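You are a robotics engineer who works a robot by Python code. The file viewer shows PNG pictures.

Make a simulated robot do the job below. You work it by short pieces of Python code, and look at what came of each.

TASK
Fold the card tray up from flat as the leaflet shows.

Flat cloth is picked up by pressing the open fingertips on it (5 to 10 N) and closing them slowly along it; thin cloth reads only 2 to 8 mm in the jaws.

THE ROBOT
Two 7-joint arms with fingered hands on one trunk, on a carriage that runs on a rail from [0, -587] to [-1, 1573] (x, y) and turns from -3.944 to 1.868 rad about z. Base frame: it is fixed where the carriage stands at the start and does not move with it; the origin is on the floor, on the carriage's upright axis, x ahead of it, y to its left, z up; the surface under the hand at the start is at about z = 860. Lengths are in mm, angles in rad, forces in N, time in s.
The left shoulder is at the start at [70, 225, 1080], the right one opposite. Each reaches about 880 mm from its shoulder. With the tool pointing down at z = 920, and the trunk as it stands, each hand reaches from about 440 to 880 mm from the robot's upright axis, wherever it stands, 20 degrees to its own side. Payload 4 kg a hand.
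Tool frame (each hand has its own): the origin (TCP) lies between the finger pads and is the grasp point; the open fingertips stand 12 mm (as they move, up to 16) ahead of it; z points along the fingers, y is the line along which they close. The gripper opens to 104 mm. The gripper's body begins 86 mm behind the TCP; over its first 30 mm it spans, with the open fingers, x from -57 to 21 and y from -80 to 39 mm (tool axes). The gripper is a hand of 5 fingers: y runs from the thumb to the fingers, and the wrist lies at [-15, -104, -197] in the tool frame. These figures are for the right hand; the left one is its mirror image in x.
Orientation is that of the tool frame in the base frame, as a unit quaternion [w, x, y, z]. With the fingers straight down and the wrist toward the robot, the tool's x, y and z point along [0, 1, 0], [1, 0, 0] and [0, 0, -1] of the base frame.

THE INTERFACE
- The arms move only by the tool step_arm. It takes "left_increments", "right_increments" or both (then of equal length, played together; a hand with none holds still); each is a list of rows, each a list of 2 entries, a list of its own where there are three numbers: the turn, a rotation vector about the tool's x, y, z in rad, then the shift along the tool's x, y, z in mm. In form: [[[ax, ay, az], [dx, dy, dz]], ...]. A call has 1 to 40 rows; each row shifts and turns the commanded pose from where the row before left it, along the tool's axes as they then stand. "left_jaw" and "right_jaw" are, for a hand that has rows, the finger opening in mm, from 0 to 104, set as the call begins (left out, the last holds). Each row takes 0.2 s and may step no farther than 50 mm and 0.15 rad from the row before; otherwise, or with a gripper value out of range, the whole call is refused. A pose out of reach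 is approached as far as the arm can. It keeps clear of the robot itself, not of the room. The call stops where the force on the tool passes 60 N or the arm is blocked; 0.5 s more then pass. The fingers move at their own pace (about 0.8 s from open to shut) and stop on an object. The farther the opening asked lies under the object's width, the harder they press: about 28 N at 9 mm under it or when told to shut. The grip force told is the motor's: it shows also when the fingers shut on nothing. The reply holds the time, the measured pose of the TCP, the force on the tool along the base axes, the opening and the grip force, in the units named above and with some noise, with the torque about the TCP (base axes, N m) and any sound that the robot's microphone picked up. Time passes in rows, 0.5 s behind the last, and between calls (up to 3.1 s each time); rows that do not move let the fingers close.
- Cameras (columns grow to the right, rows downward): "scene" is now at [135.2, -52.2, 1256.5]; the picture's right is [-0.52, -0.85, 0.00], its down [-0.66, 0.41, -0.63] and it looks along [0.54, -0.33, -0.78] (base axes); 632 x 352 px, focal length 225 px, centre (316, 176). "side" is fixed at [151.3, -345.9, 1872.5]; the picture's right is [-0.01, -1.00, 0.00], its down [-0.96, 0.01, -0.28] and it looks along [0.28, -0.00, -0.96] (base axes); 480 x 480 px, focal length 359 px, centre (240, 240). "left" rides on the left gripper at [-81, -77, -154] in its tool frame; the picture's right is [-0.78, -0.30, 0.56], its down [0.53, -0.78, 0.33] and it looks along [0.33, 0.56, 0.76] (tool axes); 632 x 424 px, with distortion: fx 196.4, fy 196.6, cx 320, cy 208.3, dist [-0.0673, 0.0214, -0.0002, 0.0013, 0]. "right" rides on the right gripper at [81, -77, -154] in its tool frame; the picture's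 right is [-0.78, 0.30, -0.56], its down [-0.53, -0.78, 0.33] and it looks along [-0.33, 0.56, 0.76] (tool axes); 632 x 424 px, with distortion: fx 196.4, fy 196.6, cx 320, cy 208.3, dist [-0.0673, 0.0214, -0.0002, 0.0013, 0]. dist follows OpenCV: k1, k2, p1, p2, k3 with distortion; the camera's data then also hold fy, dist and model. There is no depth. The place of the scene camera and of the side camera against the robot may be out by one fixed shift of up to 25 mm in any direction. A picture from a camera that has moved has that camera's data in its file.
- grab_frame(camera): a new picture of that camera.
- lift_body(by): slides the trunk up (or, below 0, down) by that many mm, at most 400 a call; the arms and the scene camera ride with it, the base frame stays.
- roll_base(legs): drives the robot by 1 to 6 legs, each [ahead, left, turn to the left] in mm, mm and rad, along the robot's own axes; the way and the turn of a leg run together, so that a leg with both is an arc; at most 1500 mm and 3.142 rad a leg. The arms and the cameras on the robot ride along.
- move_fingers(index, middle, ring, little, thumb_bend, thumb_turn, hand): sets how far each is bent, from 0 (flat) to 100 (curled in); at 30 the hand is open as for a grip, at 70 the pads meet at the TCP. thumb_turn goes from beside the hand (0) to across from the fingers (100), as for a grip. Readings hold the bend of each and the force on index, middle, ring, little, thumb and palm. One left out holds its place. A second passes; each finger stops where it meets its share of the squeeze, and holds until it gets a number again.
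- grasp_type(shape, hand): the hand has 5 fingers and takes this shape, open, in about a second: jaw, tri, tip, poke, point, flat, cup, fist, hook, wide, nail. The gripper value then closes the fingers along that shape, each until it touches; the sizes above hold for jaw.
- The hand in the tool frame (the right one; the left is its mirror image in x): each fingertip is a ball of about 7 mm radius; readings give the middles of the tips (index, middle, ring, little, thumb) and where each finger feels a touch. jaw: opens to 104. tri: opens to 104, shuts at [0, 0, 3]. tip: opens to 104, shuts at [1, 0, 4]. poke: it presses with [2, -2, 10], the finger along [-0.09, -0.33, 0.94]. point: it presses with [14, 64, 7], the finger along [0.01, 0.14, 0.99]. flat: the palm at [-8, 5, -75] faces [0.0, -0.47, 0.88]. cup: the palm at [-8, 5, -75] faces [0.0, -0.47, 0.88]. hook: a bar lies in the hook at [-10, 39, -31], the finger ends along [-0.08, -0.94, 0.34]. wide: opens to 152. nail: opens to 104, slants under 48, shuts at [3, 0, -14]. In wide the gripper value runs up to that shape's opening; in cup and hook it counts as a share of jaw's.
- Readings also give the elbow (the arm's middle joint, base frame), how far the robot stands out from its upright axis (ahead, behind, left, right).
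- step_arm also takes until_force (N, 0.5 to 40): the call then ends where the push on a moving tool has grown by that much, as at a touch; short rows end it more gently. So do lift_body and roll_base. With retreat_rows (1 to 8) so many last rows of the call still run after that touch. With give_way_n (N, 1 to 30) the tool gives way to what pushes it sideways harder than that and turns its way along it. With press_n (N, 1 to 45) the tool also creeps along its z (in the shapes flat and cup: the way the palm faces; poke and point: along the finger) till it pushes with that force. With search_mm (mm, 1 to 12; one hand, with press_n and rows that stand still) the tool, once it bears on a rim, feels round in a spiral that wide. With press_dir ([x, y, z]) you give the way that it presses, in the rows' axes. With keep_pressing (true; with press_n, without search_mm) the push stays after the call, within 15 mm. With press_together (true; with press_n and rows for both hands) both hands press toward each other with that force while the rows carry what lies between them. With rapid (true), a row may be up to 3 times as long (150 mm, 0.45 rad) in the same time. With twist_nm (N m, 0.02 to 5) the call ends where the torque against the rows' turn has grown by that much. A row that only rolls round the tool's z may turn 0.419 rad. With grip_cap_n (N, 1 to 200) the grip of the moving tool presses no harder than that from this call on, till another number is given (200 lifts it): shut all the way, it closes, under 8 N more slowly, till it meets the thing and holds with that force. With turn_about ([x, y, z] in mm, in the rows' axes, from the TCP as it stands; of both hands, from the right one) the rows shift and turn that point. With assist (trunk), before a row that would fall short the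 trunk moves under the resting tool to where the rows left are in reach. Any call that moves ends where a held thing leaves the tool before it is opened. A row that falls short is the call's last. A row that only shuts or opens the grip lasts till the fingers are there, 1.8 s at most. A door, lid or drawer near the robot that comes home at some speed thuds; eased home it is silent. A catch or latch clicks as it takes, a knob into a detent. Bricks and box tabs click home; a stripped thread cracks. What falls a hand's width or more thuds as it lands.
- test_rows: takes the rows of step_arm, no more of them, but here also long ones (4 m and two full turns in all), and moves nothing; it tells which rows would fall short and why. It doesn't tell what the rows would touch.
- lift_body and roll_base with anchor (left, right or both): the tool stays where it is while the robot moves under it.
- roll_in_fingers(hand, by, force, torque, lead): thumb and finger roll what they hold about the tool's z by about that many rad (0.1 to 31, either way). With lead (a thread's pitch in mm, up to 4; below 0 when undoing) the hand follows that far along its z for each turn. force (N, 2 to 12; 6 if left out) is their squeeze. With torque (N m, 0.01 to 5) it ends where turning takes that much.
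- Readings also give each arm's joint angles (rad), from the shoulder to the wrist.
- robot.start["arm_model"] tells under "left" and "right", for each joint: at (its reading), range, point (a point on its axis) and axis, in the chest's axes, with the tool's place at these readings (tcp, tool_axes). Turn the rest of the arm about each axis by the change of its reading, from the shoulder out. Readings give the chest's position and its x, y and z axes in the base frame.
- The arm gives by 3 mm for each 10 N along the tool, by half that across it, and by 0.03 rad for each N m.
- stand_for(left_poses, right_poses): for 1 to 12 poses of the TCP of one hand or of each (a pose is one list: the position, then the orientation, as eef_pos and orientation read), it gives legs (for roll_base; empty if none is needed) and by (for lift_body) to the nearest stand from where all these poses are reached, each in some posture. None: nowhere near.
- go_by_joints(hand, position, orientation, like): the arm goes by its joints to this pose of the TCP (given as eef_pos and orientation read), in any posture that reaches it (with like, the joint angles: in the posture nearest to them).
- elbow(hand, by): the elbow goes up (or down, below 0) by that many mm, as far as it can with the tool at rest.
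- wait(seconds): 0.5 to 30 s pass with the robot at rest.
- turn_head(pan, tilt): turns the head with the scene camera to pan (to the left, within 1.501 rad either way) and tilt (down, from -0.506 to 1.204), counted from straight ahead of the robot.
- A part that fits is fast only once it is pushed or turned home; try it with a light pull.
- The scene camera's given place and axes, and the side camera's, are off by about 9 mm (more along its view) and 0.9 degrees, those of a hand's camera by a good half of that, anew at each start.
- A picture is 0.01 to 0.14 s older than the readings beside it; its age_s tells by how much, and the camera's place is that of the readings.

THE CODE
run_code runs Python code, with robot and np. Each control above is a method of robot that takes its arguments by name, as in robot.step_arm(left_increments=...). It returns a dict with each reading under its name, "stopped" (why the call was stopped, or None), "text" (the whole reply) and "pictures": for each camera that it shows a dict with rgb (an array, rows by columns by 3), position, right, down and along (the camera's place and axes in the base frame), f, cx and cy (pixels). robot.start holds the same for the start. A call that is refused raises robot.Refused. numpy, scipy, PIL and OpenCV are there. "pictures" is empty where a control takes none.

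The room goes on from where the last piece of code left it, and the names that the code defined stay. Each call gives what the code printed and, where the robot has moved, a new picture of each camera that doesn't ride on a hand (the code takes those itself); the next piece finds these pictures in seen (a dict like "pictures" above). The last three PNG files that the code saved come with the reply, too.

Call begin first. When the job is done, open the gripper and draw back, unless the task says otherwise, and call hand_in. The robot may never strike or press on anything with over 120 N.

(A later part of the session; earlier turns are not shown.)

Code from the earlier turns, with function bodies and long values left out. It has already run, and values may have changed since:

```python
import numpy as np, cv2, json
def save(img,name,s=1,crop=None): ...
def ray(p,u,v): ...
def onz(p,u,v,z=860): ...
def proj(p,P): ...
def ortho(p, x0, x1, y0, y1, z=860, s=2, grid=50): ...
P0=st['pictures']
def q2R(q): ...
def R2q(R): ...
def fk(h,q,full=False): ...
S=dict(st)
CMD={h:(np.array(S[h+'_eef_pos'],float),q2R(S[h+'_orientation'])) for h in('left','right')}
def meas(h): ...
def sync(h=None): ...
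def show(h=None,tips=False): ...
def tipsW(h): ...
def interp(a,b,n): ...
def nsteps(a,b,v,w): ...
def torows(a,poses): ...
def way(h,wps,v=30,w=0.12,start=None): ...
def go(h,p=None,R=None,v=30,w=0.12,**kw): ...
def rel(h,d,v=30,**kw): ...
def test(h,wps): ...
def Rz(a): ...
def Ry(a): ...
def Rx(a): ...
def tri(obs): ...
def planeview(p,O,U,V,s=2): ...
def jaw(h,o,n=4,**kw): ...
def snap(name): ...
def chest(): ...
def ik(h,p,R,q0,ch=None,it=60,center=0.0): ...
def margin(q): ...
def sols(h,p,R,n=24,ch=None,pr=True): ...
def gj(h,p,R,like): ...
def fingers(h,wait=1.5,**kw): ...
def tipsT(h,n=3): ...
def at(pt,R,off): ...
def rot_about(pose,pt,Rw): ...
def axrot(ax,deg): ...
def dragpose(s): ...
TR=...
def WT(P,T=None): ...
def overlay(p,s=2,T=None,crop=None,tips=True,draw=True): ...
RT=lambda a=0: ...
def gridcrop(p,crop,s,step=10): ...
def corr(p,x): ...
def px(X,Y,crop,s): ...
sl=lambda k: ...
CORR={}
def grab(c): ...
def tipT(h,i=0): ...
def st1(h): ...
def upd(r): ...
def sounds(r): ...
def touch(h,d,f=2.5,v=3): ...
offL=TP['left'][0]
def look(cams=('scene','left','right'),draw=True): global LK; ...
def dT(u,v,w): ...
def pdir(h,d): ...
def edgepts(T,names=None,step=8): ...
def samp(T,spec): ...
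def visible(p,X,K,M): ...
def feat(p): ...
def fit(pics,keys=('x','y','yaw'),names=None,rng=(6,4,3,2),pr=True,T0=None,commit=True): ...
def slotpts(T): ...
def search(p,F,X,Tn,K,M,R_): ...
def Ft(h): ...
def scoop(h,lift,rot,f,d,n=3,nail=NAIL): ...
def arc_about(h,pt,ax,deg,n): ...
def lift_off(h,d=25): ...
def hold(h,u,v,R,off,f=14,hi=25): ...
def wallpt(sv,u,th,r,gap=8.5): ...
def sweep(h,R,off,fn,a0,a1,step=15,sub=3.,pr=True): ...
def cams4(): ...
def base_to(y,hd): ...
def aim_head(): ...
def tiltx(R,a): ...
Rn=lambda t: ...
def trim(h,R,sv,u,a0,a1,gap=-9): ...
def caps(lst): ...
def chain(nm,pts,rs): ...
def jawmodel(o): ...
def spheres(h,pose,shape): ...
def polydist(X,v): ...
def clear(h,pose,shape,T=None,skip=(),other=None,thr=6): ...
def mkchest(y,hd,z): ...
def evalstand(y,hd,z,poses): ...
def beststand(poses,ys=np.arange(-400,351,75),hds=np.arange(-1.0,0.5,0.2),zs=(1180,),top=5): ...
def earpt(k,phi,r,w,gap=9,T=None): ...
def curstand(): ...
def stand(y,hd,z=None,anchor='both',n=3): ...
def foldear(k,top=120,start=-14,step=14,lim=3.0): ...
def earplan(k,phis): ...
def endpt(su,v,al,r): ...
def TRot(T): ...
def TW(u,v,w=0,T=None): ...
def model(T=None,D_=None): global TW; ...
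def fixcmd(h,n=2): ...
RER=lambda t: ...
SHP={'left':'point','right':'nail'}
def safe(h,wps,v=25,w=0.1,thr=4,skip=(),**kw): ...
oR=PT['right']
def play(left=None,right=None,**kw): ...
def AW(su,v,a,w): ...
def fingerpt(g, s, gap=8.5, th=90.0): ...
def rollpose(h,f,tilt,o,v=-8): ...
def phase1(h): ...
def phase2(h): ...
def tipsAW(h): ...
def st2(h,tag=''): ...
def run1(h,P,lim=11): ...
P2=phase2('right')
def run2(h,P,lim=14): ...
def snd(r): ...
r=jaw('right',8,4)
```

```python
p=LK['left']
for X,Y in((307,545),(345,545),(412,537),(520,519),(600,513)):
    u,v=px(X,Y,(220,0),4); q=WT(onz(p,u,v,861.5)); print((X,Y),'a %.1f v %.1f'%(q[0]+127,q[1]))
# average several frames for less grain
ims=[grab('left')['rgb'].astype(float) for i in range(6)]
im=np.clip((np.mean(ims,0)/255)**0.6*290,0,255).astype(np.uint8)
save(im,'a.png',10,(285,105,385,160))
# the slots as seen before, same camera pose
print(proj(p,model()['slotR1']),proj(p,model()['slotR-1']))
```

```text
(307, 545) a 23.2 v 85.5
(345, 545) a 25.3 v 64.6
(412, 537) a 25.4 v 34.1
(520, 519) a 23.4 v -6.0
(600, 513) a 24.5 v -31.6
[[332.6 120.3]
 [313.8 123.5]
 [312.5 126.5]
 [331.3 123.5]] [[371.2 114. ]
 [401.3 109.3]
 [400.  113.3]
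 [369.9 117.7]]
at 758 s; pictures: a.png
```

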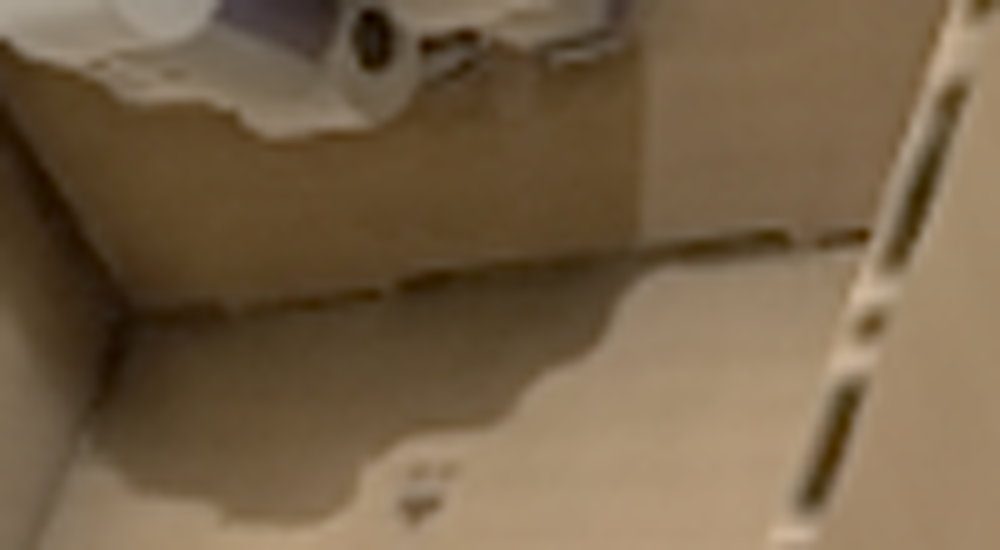

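```python
r=jaw('right',27,5); snd(r); st2('right','open')
R0=tiltx(RT(90),4)
tgt=at(AW(-1,-8,10,15),R0,[0,0,4.])
print(clear('right',tgt,jawmodel(27),dict(TR,endR=90,r1R=90,r2R=72),other=('left',meas('left'),'point'),thr=5))
r=play(right=way('right',[tgt],v=2,w=0.02)); snd(r); st2('right','low')
for o,a,w,tl in((22,8,15,4),(17,7,15.5,2),(12,6,16,0),(7,5.5,16.5,-2),(2,5,17,-4)):
    r=play(right=way('right',[at(AW(-1,-8,a,w),tiltx(RT(90),tl),[0,0,4.])],v=1,w=0.012),right_jaw=o); snd(r); st2('right','o%d'%o)
    A=tipsAW('right')
    if r['stopped'] or A[1,0]-A[4,0]<27: break
LK['left']=grab('left'); save(LK['left'],'a.png',4,(220,0,440,200))
```

```text
open mid [22.8 37.6] thb [-18.3  37.6] F [ 1.3 -1.3 -0.2] ff [0.7, 1.2, 0.1, 0.0, 0.1, 0.0] open 28.0 hold [-0.8  0.6 10.5]
{'mid2~base': 4.7, 'thb2~eNR': 0.2, 'thb1~eNR': 4.5, 'thb2~endR': 0.5, 'thb1~endR': 4.9, 'idx2~r2R': -4.3, 'lit2~r2R': 2.8, 'ring2~r2R': -3.2, 'mid2~r2R': -4.7}
low mid [29.2 13.5] thb [-12.2  16.7] F [1.3 1.1 2.1] ff [1.0, 1.1, 0.0, 0.1, 0.4, 0.0] open 28.3 hold [-1.   1.7 11.1]
o22 mid [24.1 15.6] thb [-12.   18.4] F [0.8 1.  0.7] ff [3.6, 1.7, 2.0, 0.0, 5.6, 0.1] open 23.5 hold [-0.9  0.2 11.1]
o17 mid [20.9 14.7] thb [-9.1 16.6] F [-1.1 -0.4  0.9] ff [6.0, 2.7, 1.2, 0.0, 11.5, 0.0] open 17.7 hold [-0.4  0.6 11. ]
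o12 mid [17.3 16.4] thb [-9.8 16.6] F [-2.7 -0.6  0.7] ff [6.5, 3.1, 1.7, 0.0, 14.4, 0.0] open 15.3 hold [ 1.1  1.2 12.2]
NOTE ['heard: click, click']
  TEXT ['heard: click, click']
o7 mid [12.6 15.2] thb [-6.  17.1] F [-6.1 -0.4  0. ] ff [5.6, 2.2, 0.8, 0.2, 13.8, 0.0] open 10.1 hold [ 1.2  0.6 11.4]
at 767 s; pictures: scene, side, a.png
```

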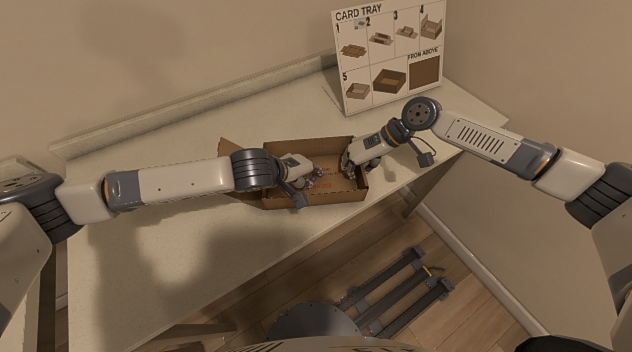

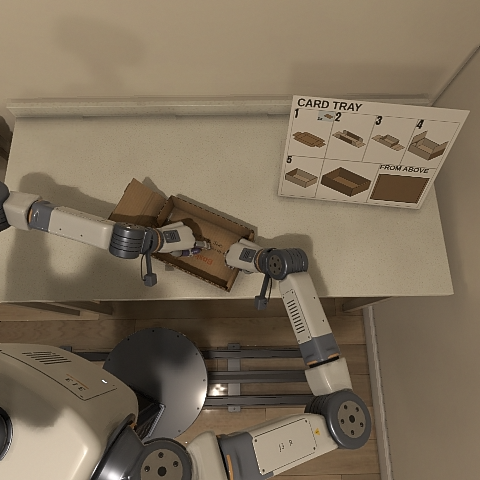

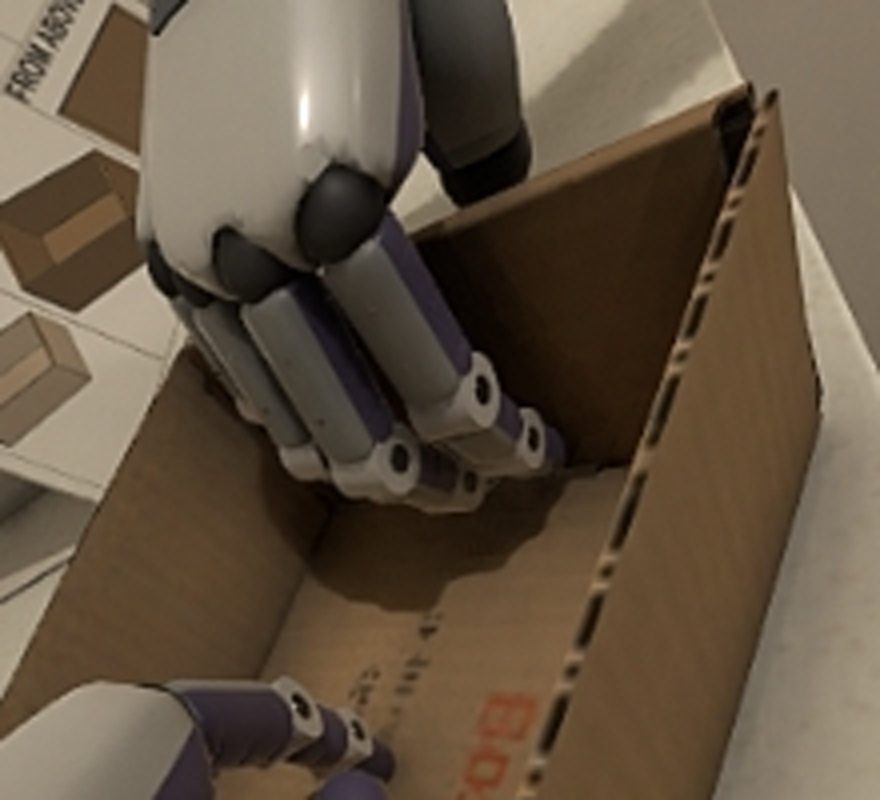

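```python
r=jaw('right',36,5); snd(r); st2('right','open')
r=play(right=way('right',[(CMD['right'][0]+[0,0,95],None)],v=6)); snd(r); st2('right','out')
r=rel('right',dT(-40,0,50),v=15); fixcmd('right'); SHP['right']=jawmodel(36)
TR.update(endR=90.,r1R=90.,r2R=90.,eNR=90.,eFR=90.)
fit(cams4(),keys=('x','y','yaw','near','far','endR','endL'),rng=(6,4,3,2))
look(('left','right'),draw=False)
```

```text
NOTE ['heard: click, click']
  TEXT ['heard: click, click']
open mid [28.3 14.9] thb [-24.4  14.9] F [-0.1 -0.6  0.8] ff [0.1, 0.0, 0.0, 0.1, 0.0, 0.1] open 35.4 hold [ 2.2 -1.2 12.9]
out mid [ 28.3 112.3] thb [-24.4 112.3] F [ 0.7 -0.1 -0.2] ff [0.0, 0.0, 0.0, 0.1, 0.0, 0.0] open 35.4 hold [ 1.3 -0.4 13.2]
fit {'x': 417.3, 'y': -251.7, 'yaw': -25.6, 'near': 86.0, 'far': 86.9, 'endR': 93.5, 'endL': 48.8} n 589 med 0.86
at 776 s; pictures: scene, side, a.png, b.png
```

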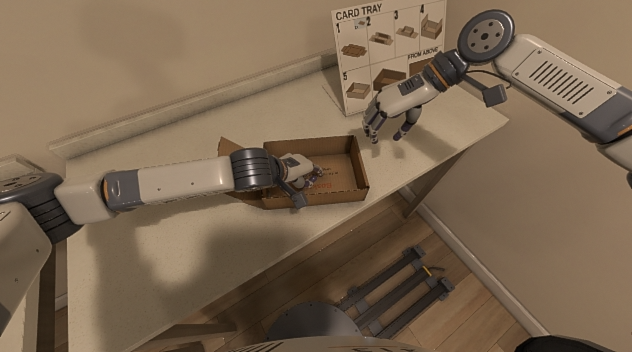

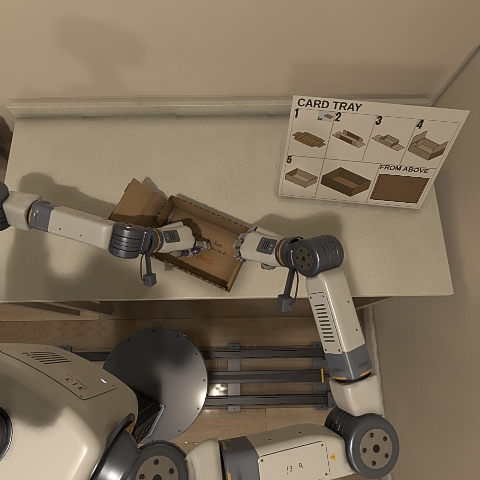

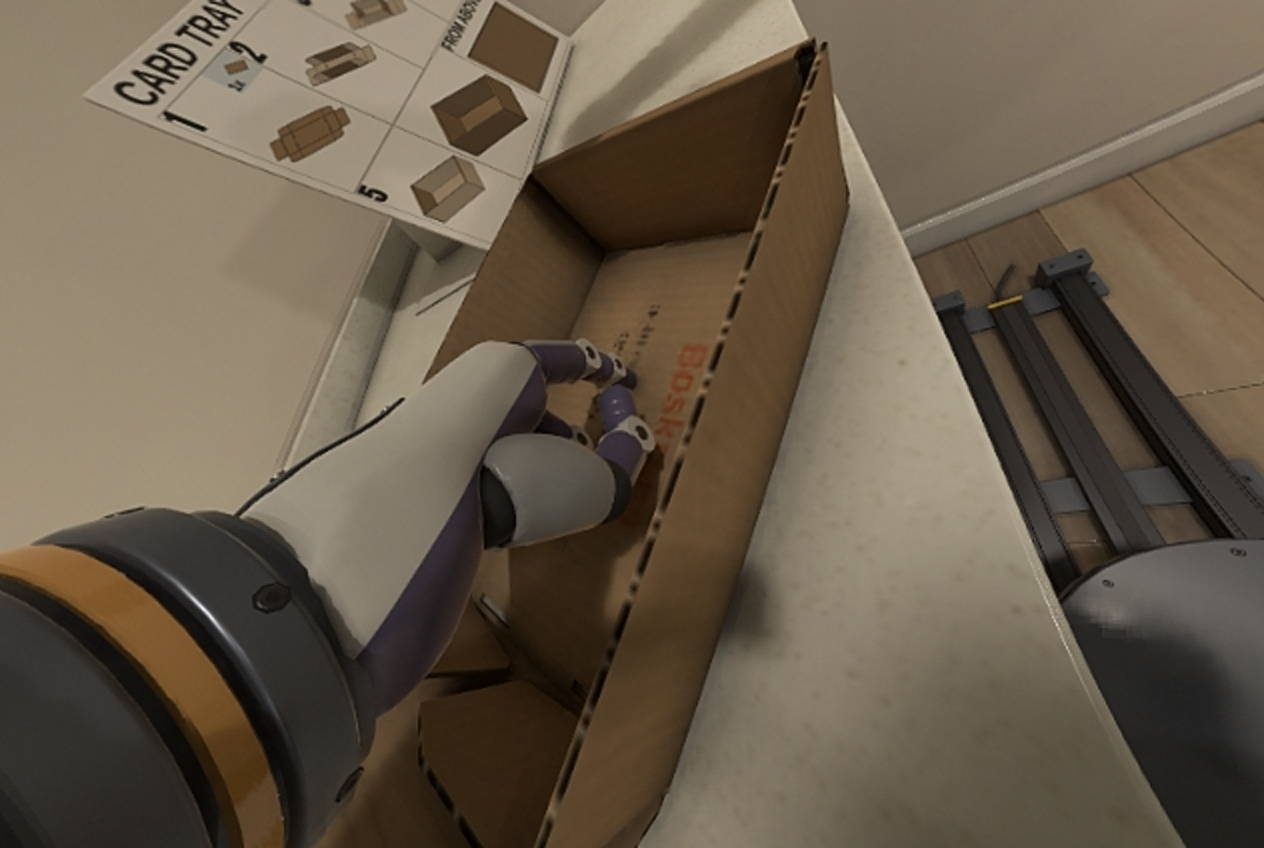

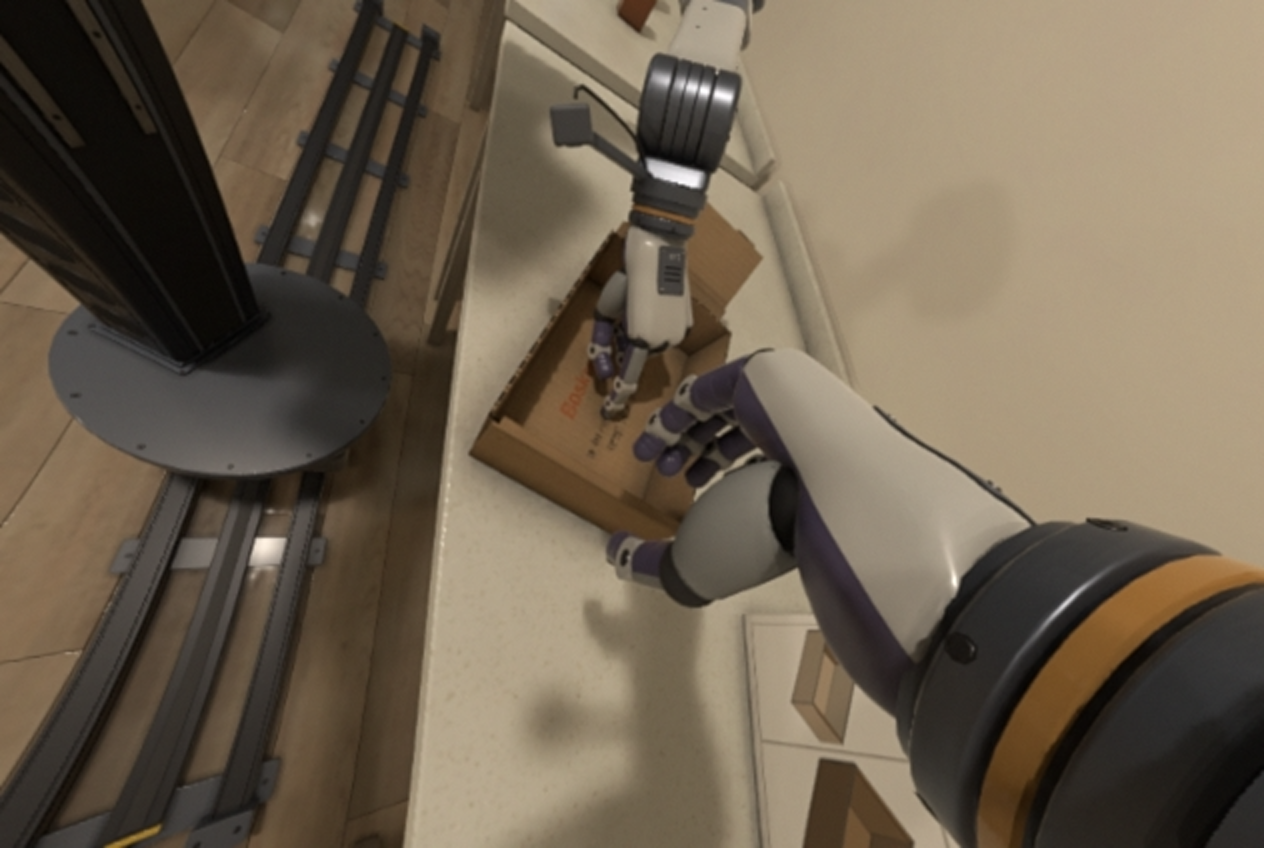

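```python
TR['endR']=90.
lift_off('left',30); fixcmd('left')
safe('left',[(CMD['left'][0]+[0,0,170],None),at(TW(190,-20,230),RT(-75),offL)],thr=3)
upd(robot.grasp_type(shape='jaw',hand='left')); upd(robot.grasp_type(shape='point',hand='right')); jaw('left',60,10)
SHP={'left':jawmodel(60),'right':'point'}
print(tipsT('left',2))
HOLD_R=at(TW(10,-15,7),RT(65),oR); print(clear('right',HOLD_R,'point',thr=15))
P1=phase1('left'); P2=phase2('left')
for ps,th,g in P1[5:]:
    print(g,{k:v for k,v in clear('left',ps,jawmodel(60),dict(TR,endL=max(th,50),r1L=g/2,r2L=g/2),other=('right',HOLD_R,'point'),thr=15).items() if 'other' in k},end=';')
low=at(AW(1,-8,8,15),RT(-90),[0,0,4.])
plan={'left':[P1[0][0],P1[4][0],P1[-1][0],low],'right':[HOLD_R]}
print(evalstand(*curstand(),plan))
o=beststand(plan,ys=np.arange(-150,301,50),hds=np.arange(-1.05,0.01,0.15),zs=(1180,1250))
```

```text
[[ -5.6  37.1   4.3]
 [ 10.6  36.6   4.3]
 [ 27.7  37.6  -0.3]
 [ 41.6  39.3 -12.4]
 [  0.1 -37.6   2.4]]
{'idx2~base': -1.6, 'idx1~base': 13.4, 'idx2~table': 2.2}
32 {};46 {};60 {};75 {};90 {};0.1320515066690217
[(np.float64(0.11), 136, 0, -0.6, 1250), (np.float64(0.1), 150, 50, -0.6, 1250), (np.float64(0.1), 145, 100, -0.6, 1250), (np.float64(0.1), 132, 50, -0.75, 1250), (np.float64(0.09), 137, 150, -0.75, 1250)]
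at 789 s; pictures: scene, side
```

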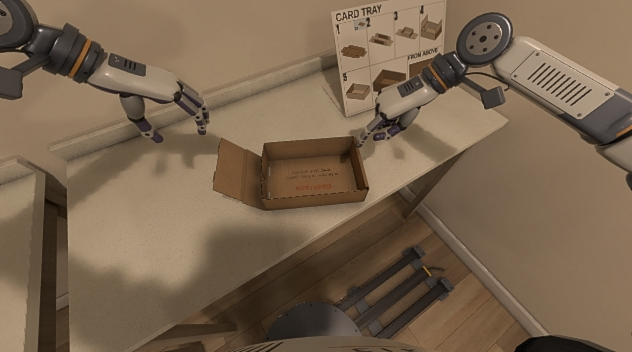

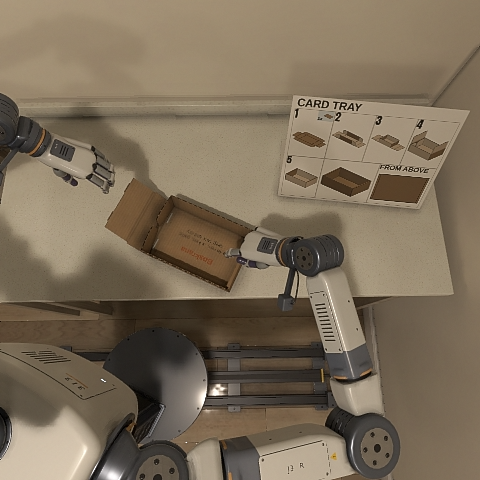

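```python
t=test('right',[at(TW(10,-15,150),RT(65),oR),HOLD_R])
safe('right',[at(TW(10,-15,150),RT(65),oR),at(TW(10,-15,40),RT(65),oR)]); fixcmd('right'); hold('right',10,-15,RT(65),oR,12); show('right')
fit(cams4(),keys=('x','y','yaw','near','far','endL','eNL','eFL'),rng=(6,4,3,2))
P1=phase1('left'); P2=phase2('left'); s0=P1[0][0]
t=test('left',[(s0[0]+dT(25,0,110),s0[1]),(s0[0]+dT(25,0,0),s0[1])]+[p[0] for p in P1+P2]+[low])
look(('right',))
```

```text
every row is in reach
right fingertips at the last pose, as now bent (base frame): [[406.0, -236.0, 867.0], [367.0, -299.0, 925.0], [375.0, -312.0, 930.0], [382.0, -322.0, 934.0], [379.0, -253.0, 894.0]]
STOPPED stopped in row 9 (right hand): the force on the tool changed by as much as was asked; the commanded pose now lies on the row's line, as far along as the tool got
R idx [  8.  -18.4   8.4] thb [-19.6 -35.7  35.5] F(uvw) [-4.6 -1.7 12.1] ff [11.7, 0.1, 0.0, 0.0, 0.0, 0.0] touch [[16.4, 66.2, 4.2], None, None, None, None] err [0. 0. 0.]
right p [ 364.7 -286.8  867.6] err [0. 0. 0.] rerr 0.000 F [-3.5, -3.4, 12.1] M [0.67, -0.49, 0.04] open 0.0 ff [11.7, 0.1, 0.0, 0.0, 0.0, 0.0] q [0.87, 0.83, -1.3, 1.94, 1.13, -0.82, -0.14]
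fit {'x': 417.0, 'y': -249.4, 'yaw': -25.5, 'near': 86.4, 'far': 85.2, 'endL': 50.8, 'eNL': 86.9, 'eFL': 85.8} n 760 med 0.93
every row is in reach
left fingertips at the last pose, as now bent (base frame): [[437.0, -172.0, 878.0], [452.0, -179.0, 878.0], [467.0, -188.0, 881.0], [480.0, -195.0, 893.0], [475.0, -107.0, 881.0]]
at 798 s; pictures: scene, side, a.png
```

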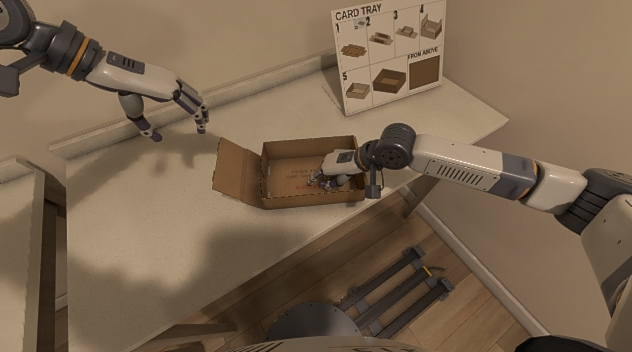

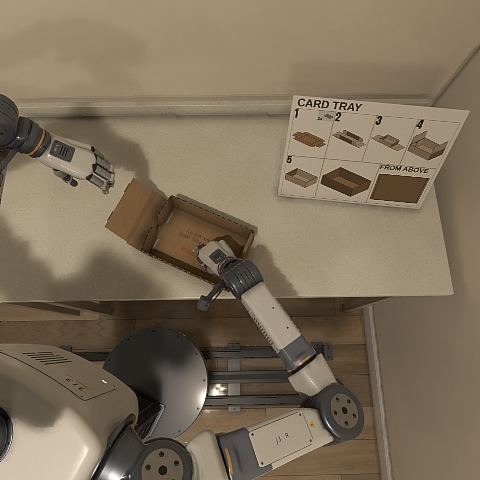

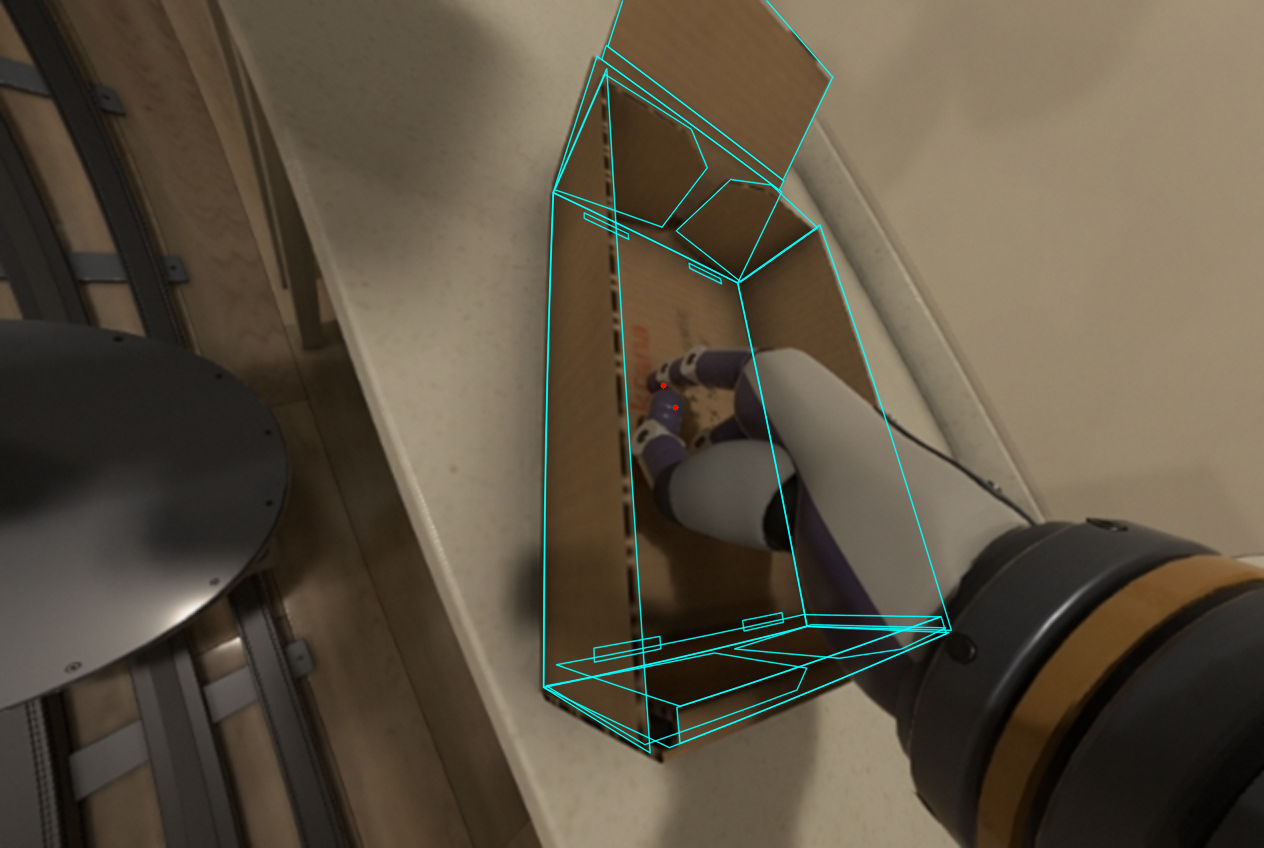

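```python
pl=corr(P0['left'],CORR['left'])
print([onz(pl,u,v,860) for u,v in((223,367),(223,387),(270,300),(283,400))])
safe('left',[(s0[0]+dT(25,0,110),s0[1])],v=15); print(S['left_elbow'],S['left_joint angles'])
safe('left',[(s0[0]+dT(25,0,55),s0[1])],v=10); print(S['left_elbow'],S['left_joint angles'])
```

```text
[array([542.9, 656.9, 860. ]), array([489.7, 660.4, 860. ]), array([670.8, 386.8, 860. ]), array([421.4, 400.8, 860. ])]
[398.4, 394.6, 1152.8] [0.714, 1.192, -0.899, 1.525, 2.758, -1.272, -1.667]
[385.1, 380.4, 1105.4] [0.496, 1.066, -0.675, 1.438, 2.606, -1.337, -1.679]
at 803 s; pictures: scene, side
```

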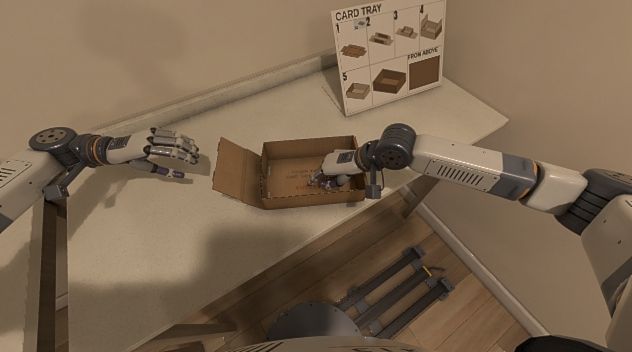

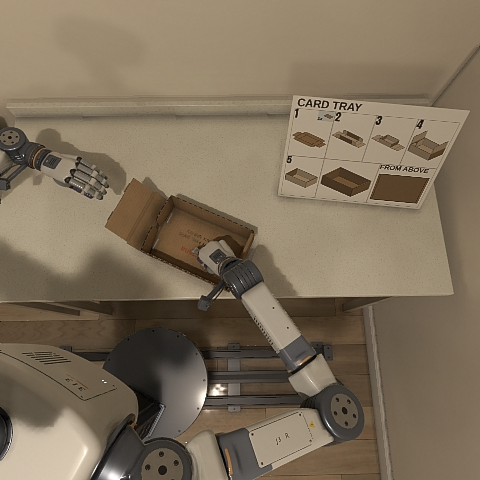

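```python
s1=rollpose('left',fingerpt(0,58,8.5,42),-45,60)
safe('left',[(s1[0]+dT(20,0,0),s1[1])],v=8); fixcmd('left'); print(S['left_elbow'])
ok=run1('left',[(s1,42,0)]+P1[1:])
TR.update(endL=89.,r1L=60.,r2L=30.,eNL=90.,eFL=90.)
fit(cams4(),keys=('endL','r2L','near','far'),rng=(10,8,6,4,3,2))
look(('right',),draw=False)
```

```text
[383.7, 369.0, 1082.5]
th42 g0 mid [-110.1   85.3] thb [-165.    35.7] F [ 0.   0.3 -0.4] ff [0.1, 0.0, 0.1, 0.0, 0.1, 0.0] open 61.0 hold [-2.9 -0.8 11.8]
th50 g0 mid [-96.8  98.2] thb [-150.9   47.7] F [0.3 0.9 0.5] ff [0.0, 0.1, 0.0, 0.1, 0.1, 0.1] open 60.6 hold [-2.2 -1.4 12.6]
th62 g8 mid [-67.1 117.8] thb [-122.7   68.9] F [-0.   0.1 -0.1] ff [0.0, 0.2, 0.0, 0.0, 0.1, 0.1] open 61.0 hold [-3.5 -0.8 12.2]
th75 g14 mid [-30.1 130.7] thb [-88.6  85.1] F [ 0.9 -0.2  0.1] ff [0.0, 0.4, 0.1, 0.0, 0.1, 0.1] open 61.2 hold [-1.   0.  12.2]
th88 g18 mid [  3.6 129.2] thb [-57.1  86.7] F [1.2 0.6 0.1] ff [0.7, 0.3, 0.0, 0.1, 0.1, 0.0] open 60.8 hold [-1.8  0.8 11.5]
th90 g32 mid [ 21.7 123.8] thb [-40.1  83.1] F [1.9 0.8 0.6] ff [1.7, 0.7, 0.0, 0.0, 0.0, 0.0] open 60.4 hold [-2.1 -1.3 13.1]
th90 g46 mid [ 30.8 117.2] thb [-32.   77.8] F [2.7 1.4 1.6] ff [1.4, 1.1, 0.0, 0.0, 0.0, 0.0] open 61.6 hold [-2.1 -0.8 12.2]
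th90 g60 mid [ 39.5 106.9] thb [-22.6  67.8] F [2.3 0.7 2.2] ff [0.0, 2.6, 0.0, 0.1, 0.1, 0.1] open 60.8 hold [-3.  -0.7 12.9]
th90 g75 mid [47.4 96.8] thb [-16.6  56.1] F [0.5 0.6 1.4] ff [0.0, 2.3, 0.0, 0.0, 0.0, 0.2] open 61.7 hold [-1.1 -0.  11.2]
th90 g90 mid [51.6 83.9] thb [-12.4  43.2] F [0.3 1.  2.2] ff [0.0, 2.1, 0.0, 0.1, 0.0, 0.1] open 61.7 hold [-1.8  0.5 12.1]
fit {'endL': 89.7, 'r2L': 32.2, 'near': 86.6, 'far': 87.1} n 540 med 1.0
at 823 s; pictures: scene, side, a.png
```

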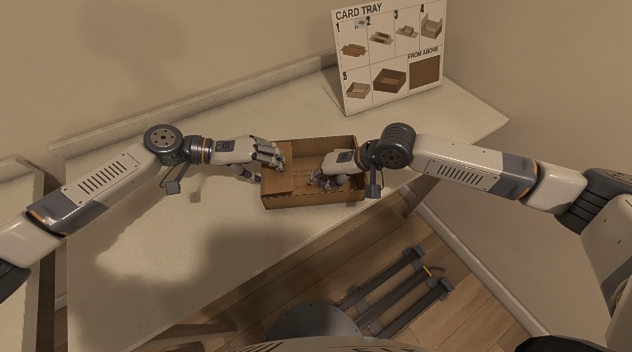

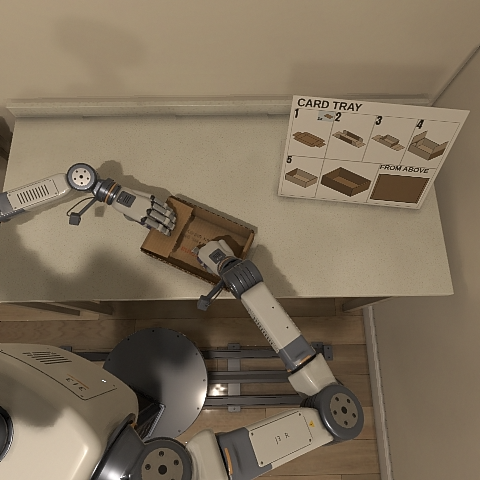

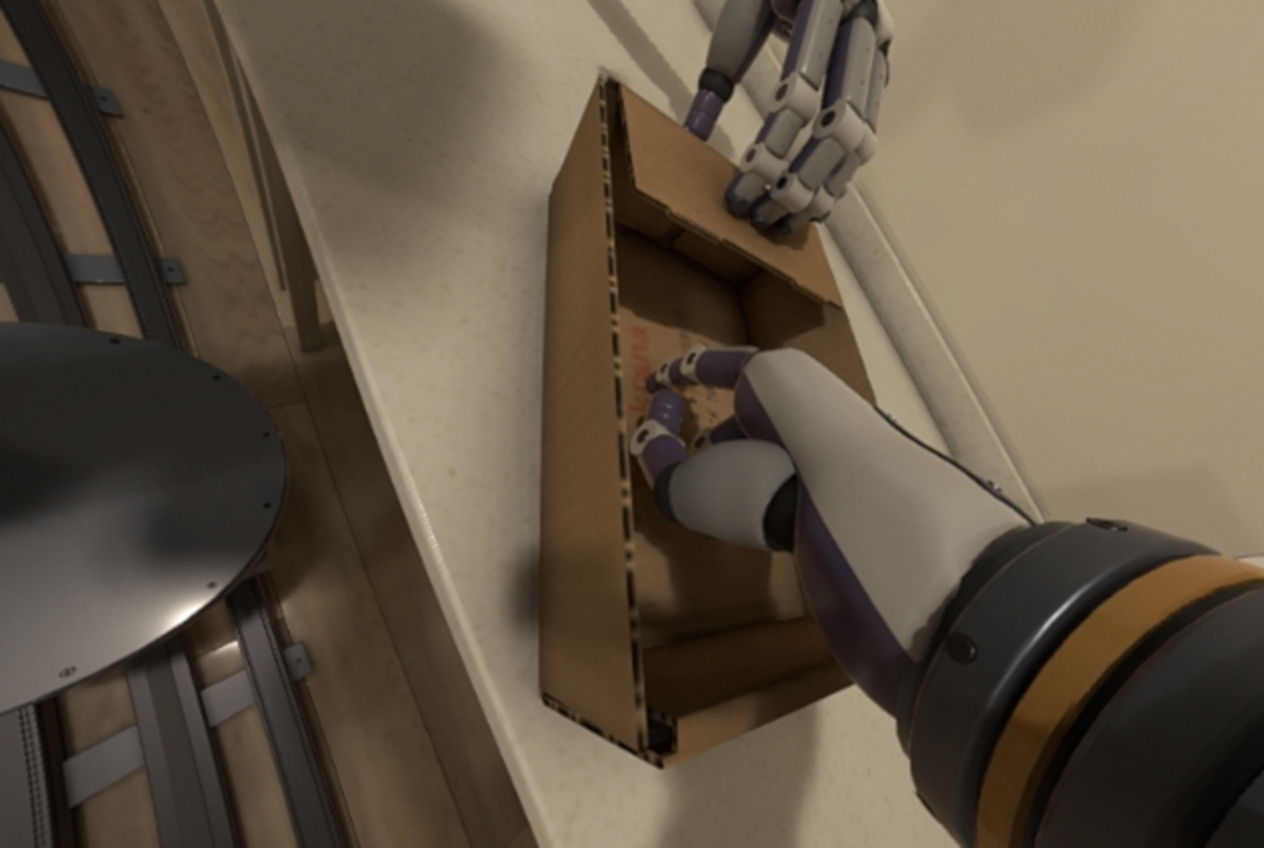

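```python
ok=run2('left',P2[:7])
if ok:
    tgt=at(AW(1,-8,10,15),tiltx(RT(-90),4),[0,0,4.])
    r=jaw('left',31,3); st2('left','open')
    r=play(left=way('left',[tgt],v=2,w=0.02)); snd(r); st2('left','low')
LK['right']=grab('right'); save(LK['right'],'a.png',4,(260,10,460,200))
```

```text
g100 o58 mid [53.5 75. ] thb [-11.9  39.3] F [ 0.5 -1.   1.2] ff [0.1, 1.7, 0.0, 0.0, 0.0, 0.0] open 57.6 hold [-1.9  0.  11. ]
g110 o53 mid [49.6 66.2] thb [-14.4  38.8] F [-0.4  0.6  2. ] ff [0.6, 1.5, 0.0, 0.0, 0.0, 0.0] open 54.2 hold [-1.4  0.1 11. ]
g120 o49 mid [48.2 59.2] thb [-13.2  36.9] F [-0.8  0.4  2.7] ff [0.8, 1.5, 0.0, 0.1, 0.0, 0.0] open 49.1 hold [-0.6 -0.3 11.9]
g130 o43 mid [43.3 53.5] thb [-8. 39.] F [ 0.2 -0.3  3.2] ff [1.9, 0.7, 0.6, 0.0, 1.9, 0.0] open 41.4 hold [-0.5 -0.4 12.2]
g140 o37 mid [39.1 45.3] thb [-8.6 37. ] F [-1.2 -0.4  3.5] ff [2.4, 1.1, 0.2, 0.0, 1.9, 0.1] open 34.9 hold [-1.5  0.6 11.6]
g148 o32 mid [35.  43.2] thb [-10.6  37.5] F [-0.   0.1  1.6] ff [1.4, 1.0, 0.1, 0.0, 0.7, 0.0] open 30.4 hold [-3.4  0.2 11.7]
g156 o27 mid [26.2 38.3] thb [-7.  35.2] F [ 2.5 -0.3  0.9] ff [2.5, 0.5, 0.1, 0.0, 5.7, 0.0] open 24.8 hold [-2.7 -1.2 12.8]
open mid [30.1 39.6] thb [-10.3  34.8] F [-1.5  0.4  1.5] ff [1.5, 0.7, 0.0, 0.0, 0.4, 0.0] open 31.9 hold [-2.7 -1.  12.3]
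low mid [31.3 15.1] thb [-10.4  19.2] F [-3.7 -0.7  6. ] ff [4.8, 2.0, 0.0, 0.1, 1.3, 0.0] open 30.1 hold [-1.1  0.1 10.5]
at 835 s; pictures: scene, side, a.png
```

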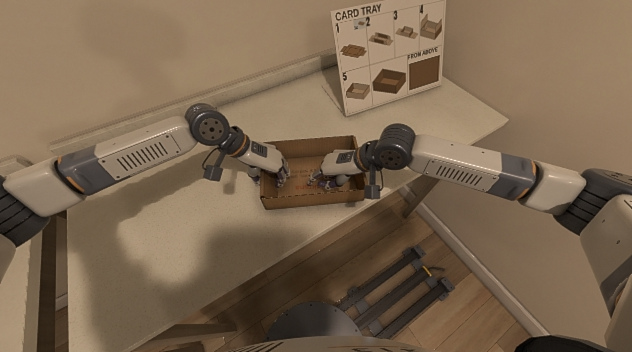

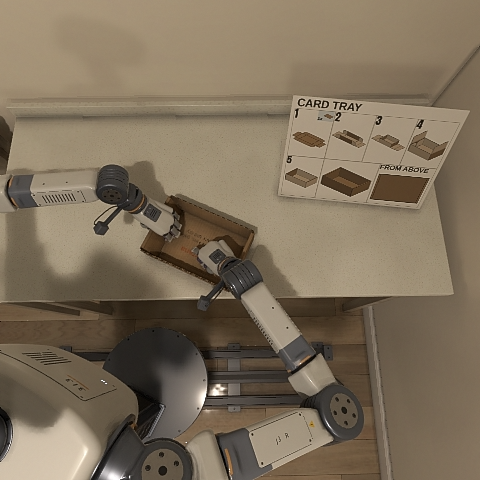

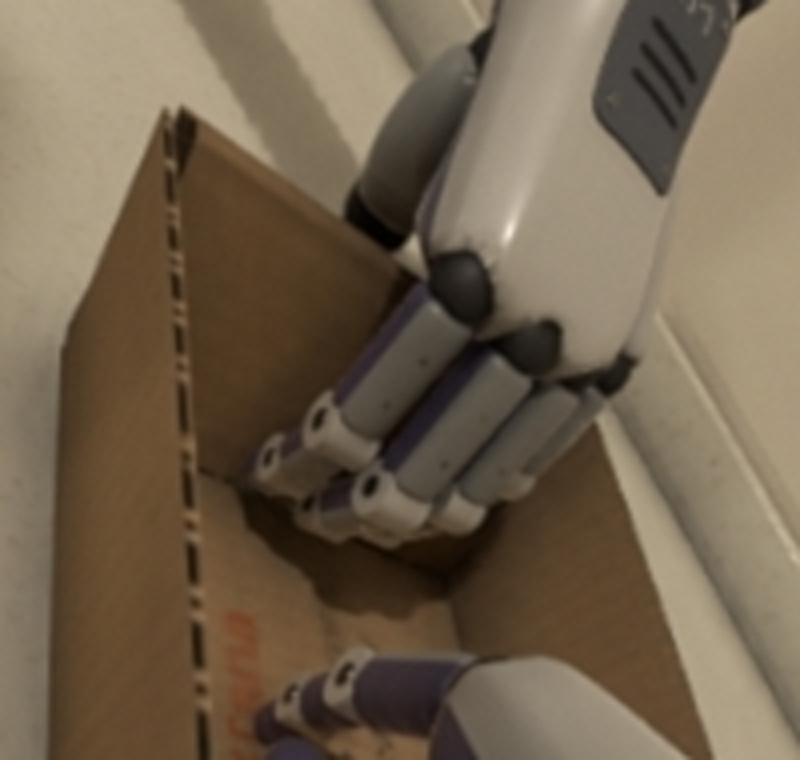

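```python
for o,a,w,tl in((26,9.5,16,4),(22,8.5,16.5,3),(18,7.5,17,1.5),(14.5,6.5,17,0),(11,5.5,17,-1.5),(7.5,5,17.5,-3),(4,5,17.5,-4.5)):
    r=play(left=way('left',[at(AW(1,-8,a,w),tiltx(RT(-90),tl),[0,0,4.])],v=0.7,w=0.01),left_jaw=o); snd(r); st2('left','o%d'%o)
    if r['stopped'] or 'click' in r['text'] or np.linalg.norm(Ft('left'))>14: break
LK['right']=grab('right'); save(LK['right'],'a.png',4,(260,10,460,200))
```

```text
o26 mid [30.7 14.5] thb [-10.3  20.2] F [-4.2  0.8  3.1] ff [4.6, 1.9, 2.3, 0.0, 3.8, 0.0] open 26.9 hold [-0.1 -0.2 11. ]
o22 mid [26.5 13.5] thb [-9.4 18.1] F [-1.9 -0.3  2.5] ff [9.1, 3.5, 1.9, 0.1, 12.1, 0.0] open 24.8 hold [ 1.1  0.7 11.8]
o18 mid [23.8 13.9] thb [-8.7 17.5] F [-1.8 -2.7 -0.7] ff [6.2, 3.2, 1.4, 0.0, 9.5, 0.0] open 21.3 hold [ 2.2  0.8 11.5]
o14 mid [21.1 15.6] thb [-7.4 18.5] F [-1.1 -1.1  1.5] ff [8.2, 3.3, 0.7, 0.1, 11.6, 0.1] open 18.0 hold [ 1.3  0.1 11.6]
o11 mid [14.  16.3] thb [-8.1 18.9] F [ 2.5  0.  -0.2] ff [5.8, 2.2, 0.1, 0.0, 11.1, 0.0] open 13.6 hold [ 0.9  0.1 12.1]
o7 mid [12.2 16.3] thb [-8.4 17. ] F [1.9 0.1 0.1] ff [6.4, 2.3, 0.0, 1.3, 12.5, 0.0] open 10.6 hold [-0.   0.2 13.5]
o4 mid [12.5 17.1] thb [-8.1 17.2] F [2.6 1.3 1.8] ff [7.3, 2.8, 0.1, 0.6, 13.3, 0.0] open 7.3 hold [-0.4 -0.3 12.3]
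at 843 s; pictures: scene, side, a.png
```

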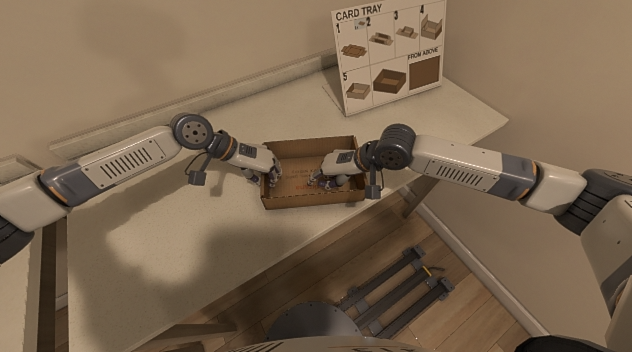

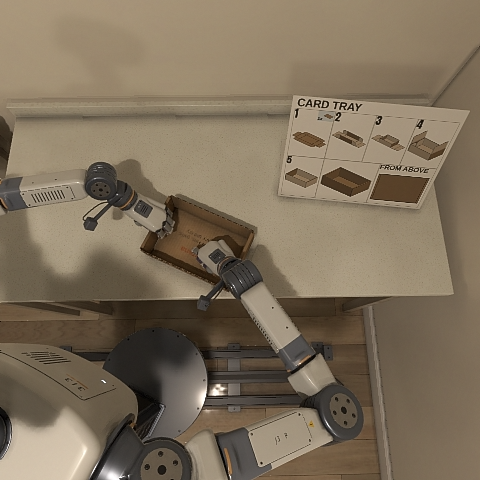

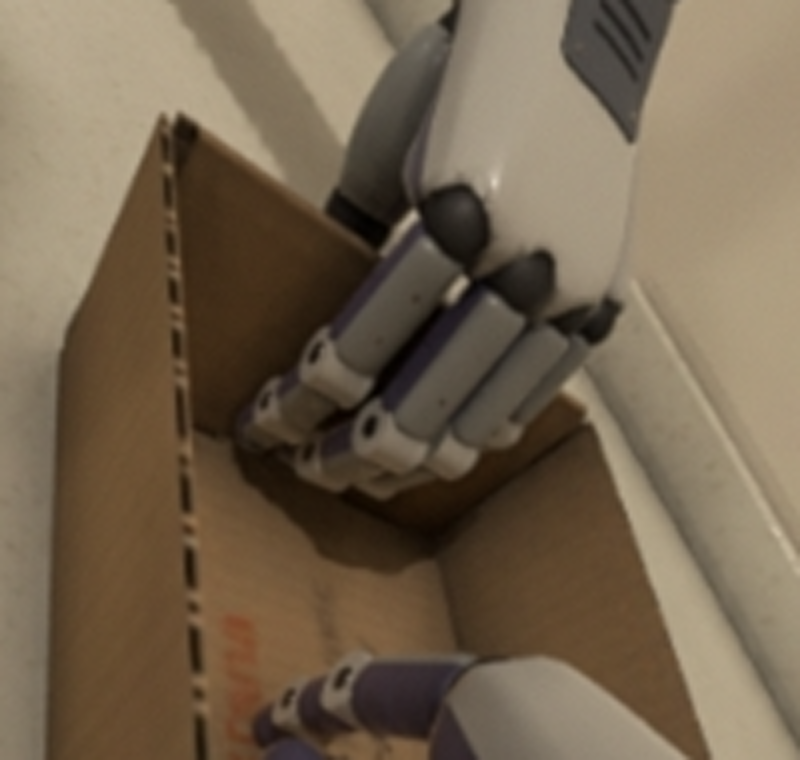

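```python
for o in(9,13,17,22,30,36):
    r=jaw('left',o,4); snd(r); st2('left','o%d'%o)
LK['right']=grab('right'); save(LK['right'],'a.png',4,(260,10,460,200))
```

```text
NOTE ['heard: click, click']
  TEXT ['heard: click, click']
o9 mid [14.6 14.7] thb [-7.8 16.9] F [0.6 0.6 0.6] ff [0.3, 0.2, 1.4, 0.0, 2.0, 0.1] open 9.5 hold [-0.5 -0.2 11.7]
o13 mid [16.3 15. ] thb [-8.5 17.5] F [ 1.   0.3 -0.3] ff [0.1, 0.0, 0.3, 0.0, 0.8, 0.0] open 14.5 hold [-0.6 -1.2 11.6]
o17 mid [19.6 16.2] thb [-13.8  16.4] F [-0.1 -0.3  0. ] ff [0.1, 0.0, 0.1, 0.1, 0.0, 0.1] open 18.6 hold [-0.4 -0.2 11.6]
o22 mid [21.3 15.6] thb [-15.8  14.6] F [-0.6 -0.1  0.3] ff [0.1, 0.0, 0.1, 0.0, 0.1, 0.0] open 21.4 hold [ 0.3  0.6 11.7]
o30 mid [26.1 16.4] thb [-20.3  15.4] F [0.1 0.  0. ] ff [0.0, 0.0, 0.1, 0.1, 0.0, 0.0] open 28.9 hold [-0.7 -0.9 12.7]
o36 mid [28.3 16. ] thb [-22.5  14.9] F [0.5 0.9 0.6] ff [0.0, 0.0, 0.1, 0.0, 0.1, 0.0] open 33.9 hold [-1.2  0.  11.7]
at 850 s; pictures: scene, side, a.png
```

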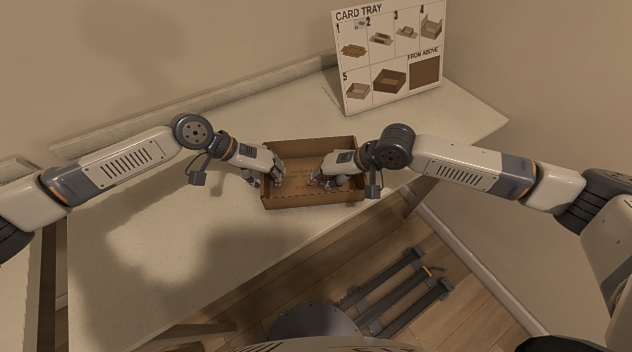

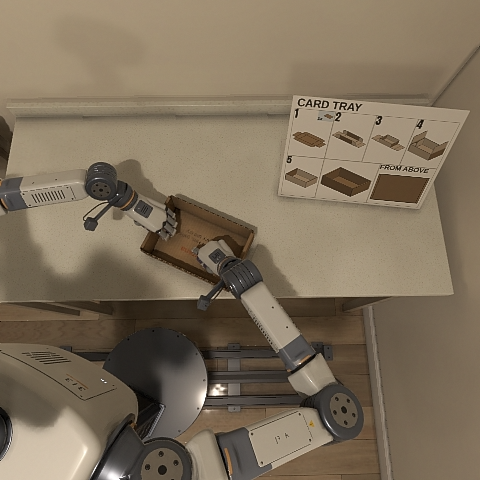

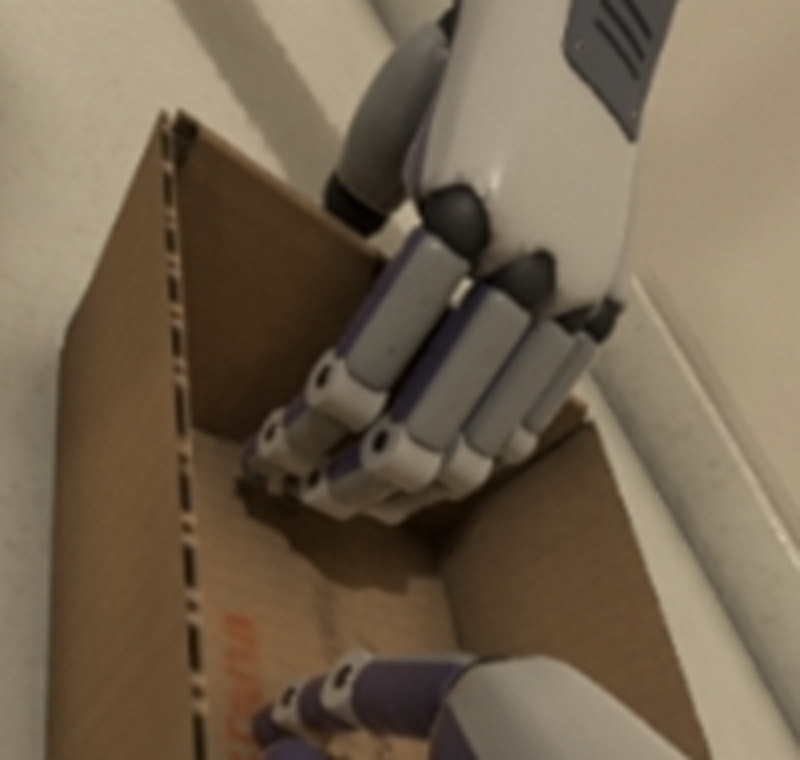

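```python
r=play(left=way('left',[(CMD['left'][0]+[0,0,95],None)],v=6)); snd(r)
TR.update(endL=90.,r1L=90.,r2L=90.); SHP['left']=jawmodel(36); fixcmd('left')
lift_off('right',30); fixcmd('right')
safe('right',[(CMD['right'][0]+[0,0,90],None),(TW(-150,75,130),RT(40))],thr=3)
safe('left',[(TW(150,75,130),RT(-40))],thr=3)
upd(robot.wait(seconds=3))
C4=cams4()
fit(C4,keys=('x','y','yaw','near','far'),rng=(6,4,3,2))
def avg(c,n=4):
    ps=[grab(c) for i in range(n)]; p=dict(ps[0]); p['rgb']=np.clip((np.mean([q['rgb'].astype(float) for q in ps],0)/255)**0.75*275,0,255).astype(np.uint8); return p
for c,n in(('left','a'),('right','b')):
    p=avg(c); uv=proj(p,np.vstack([model()[k] for k in('base','far','near')])); x0,y0=np.maximum(0,uv.min(0)-15).astype(int); x1,y1=(uv.max(0)+15).astype(int)
    save(p,n+'.png',3,(x0,y0,x1,y1))
save(avg('side'),'c.png',7,(130,185,270,305))
```

```text
fit {'x': 421.4, 'y': -247.1, 'yaw': -25.8, 'near': 83.8, 'far': 86.7} n 634 med 0.9
at 865 s; pictures: scene, side, a.png, b.png, c.png
```

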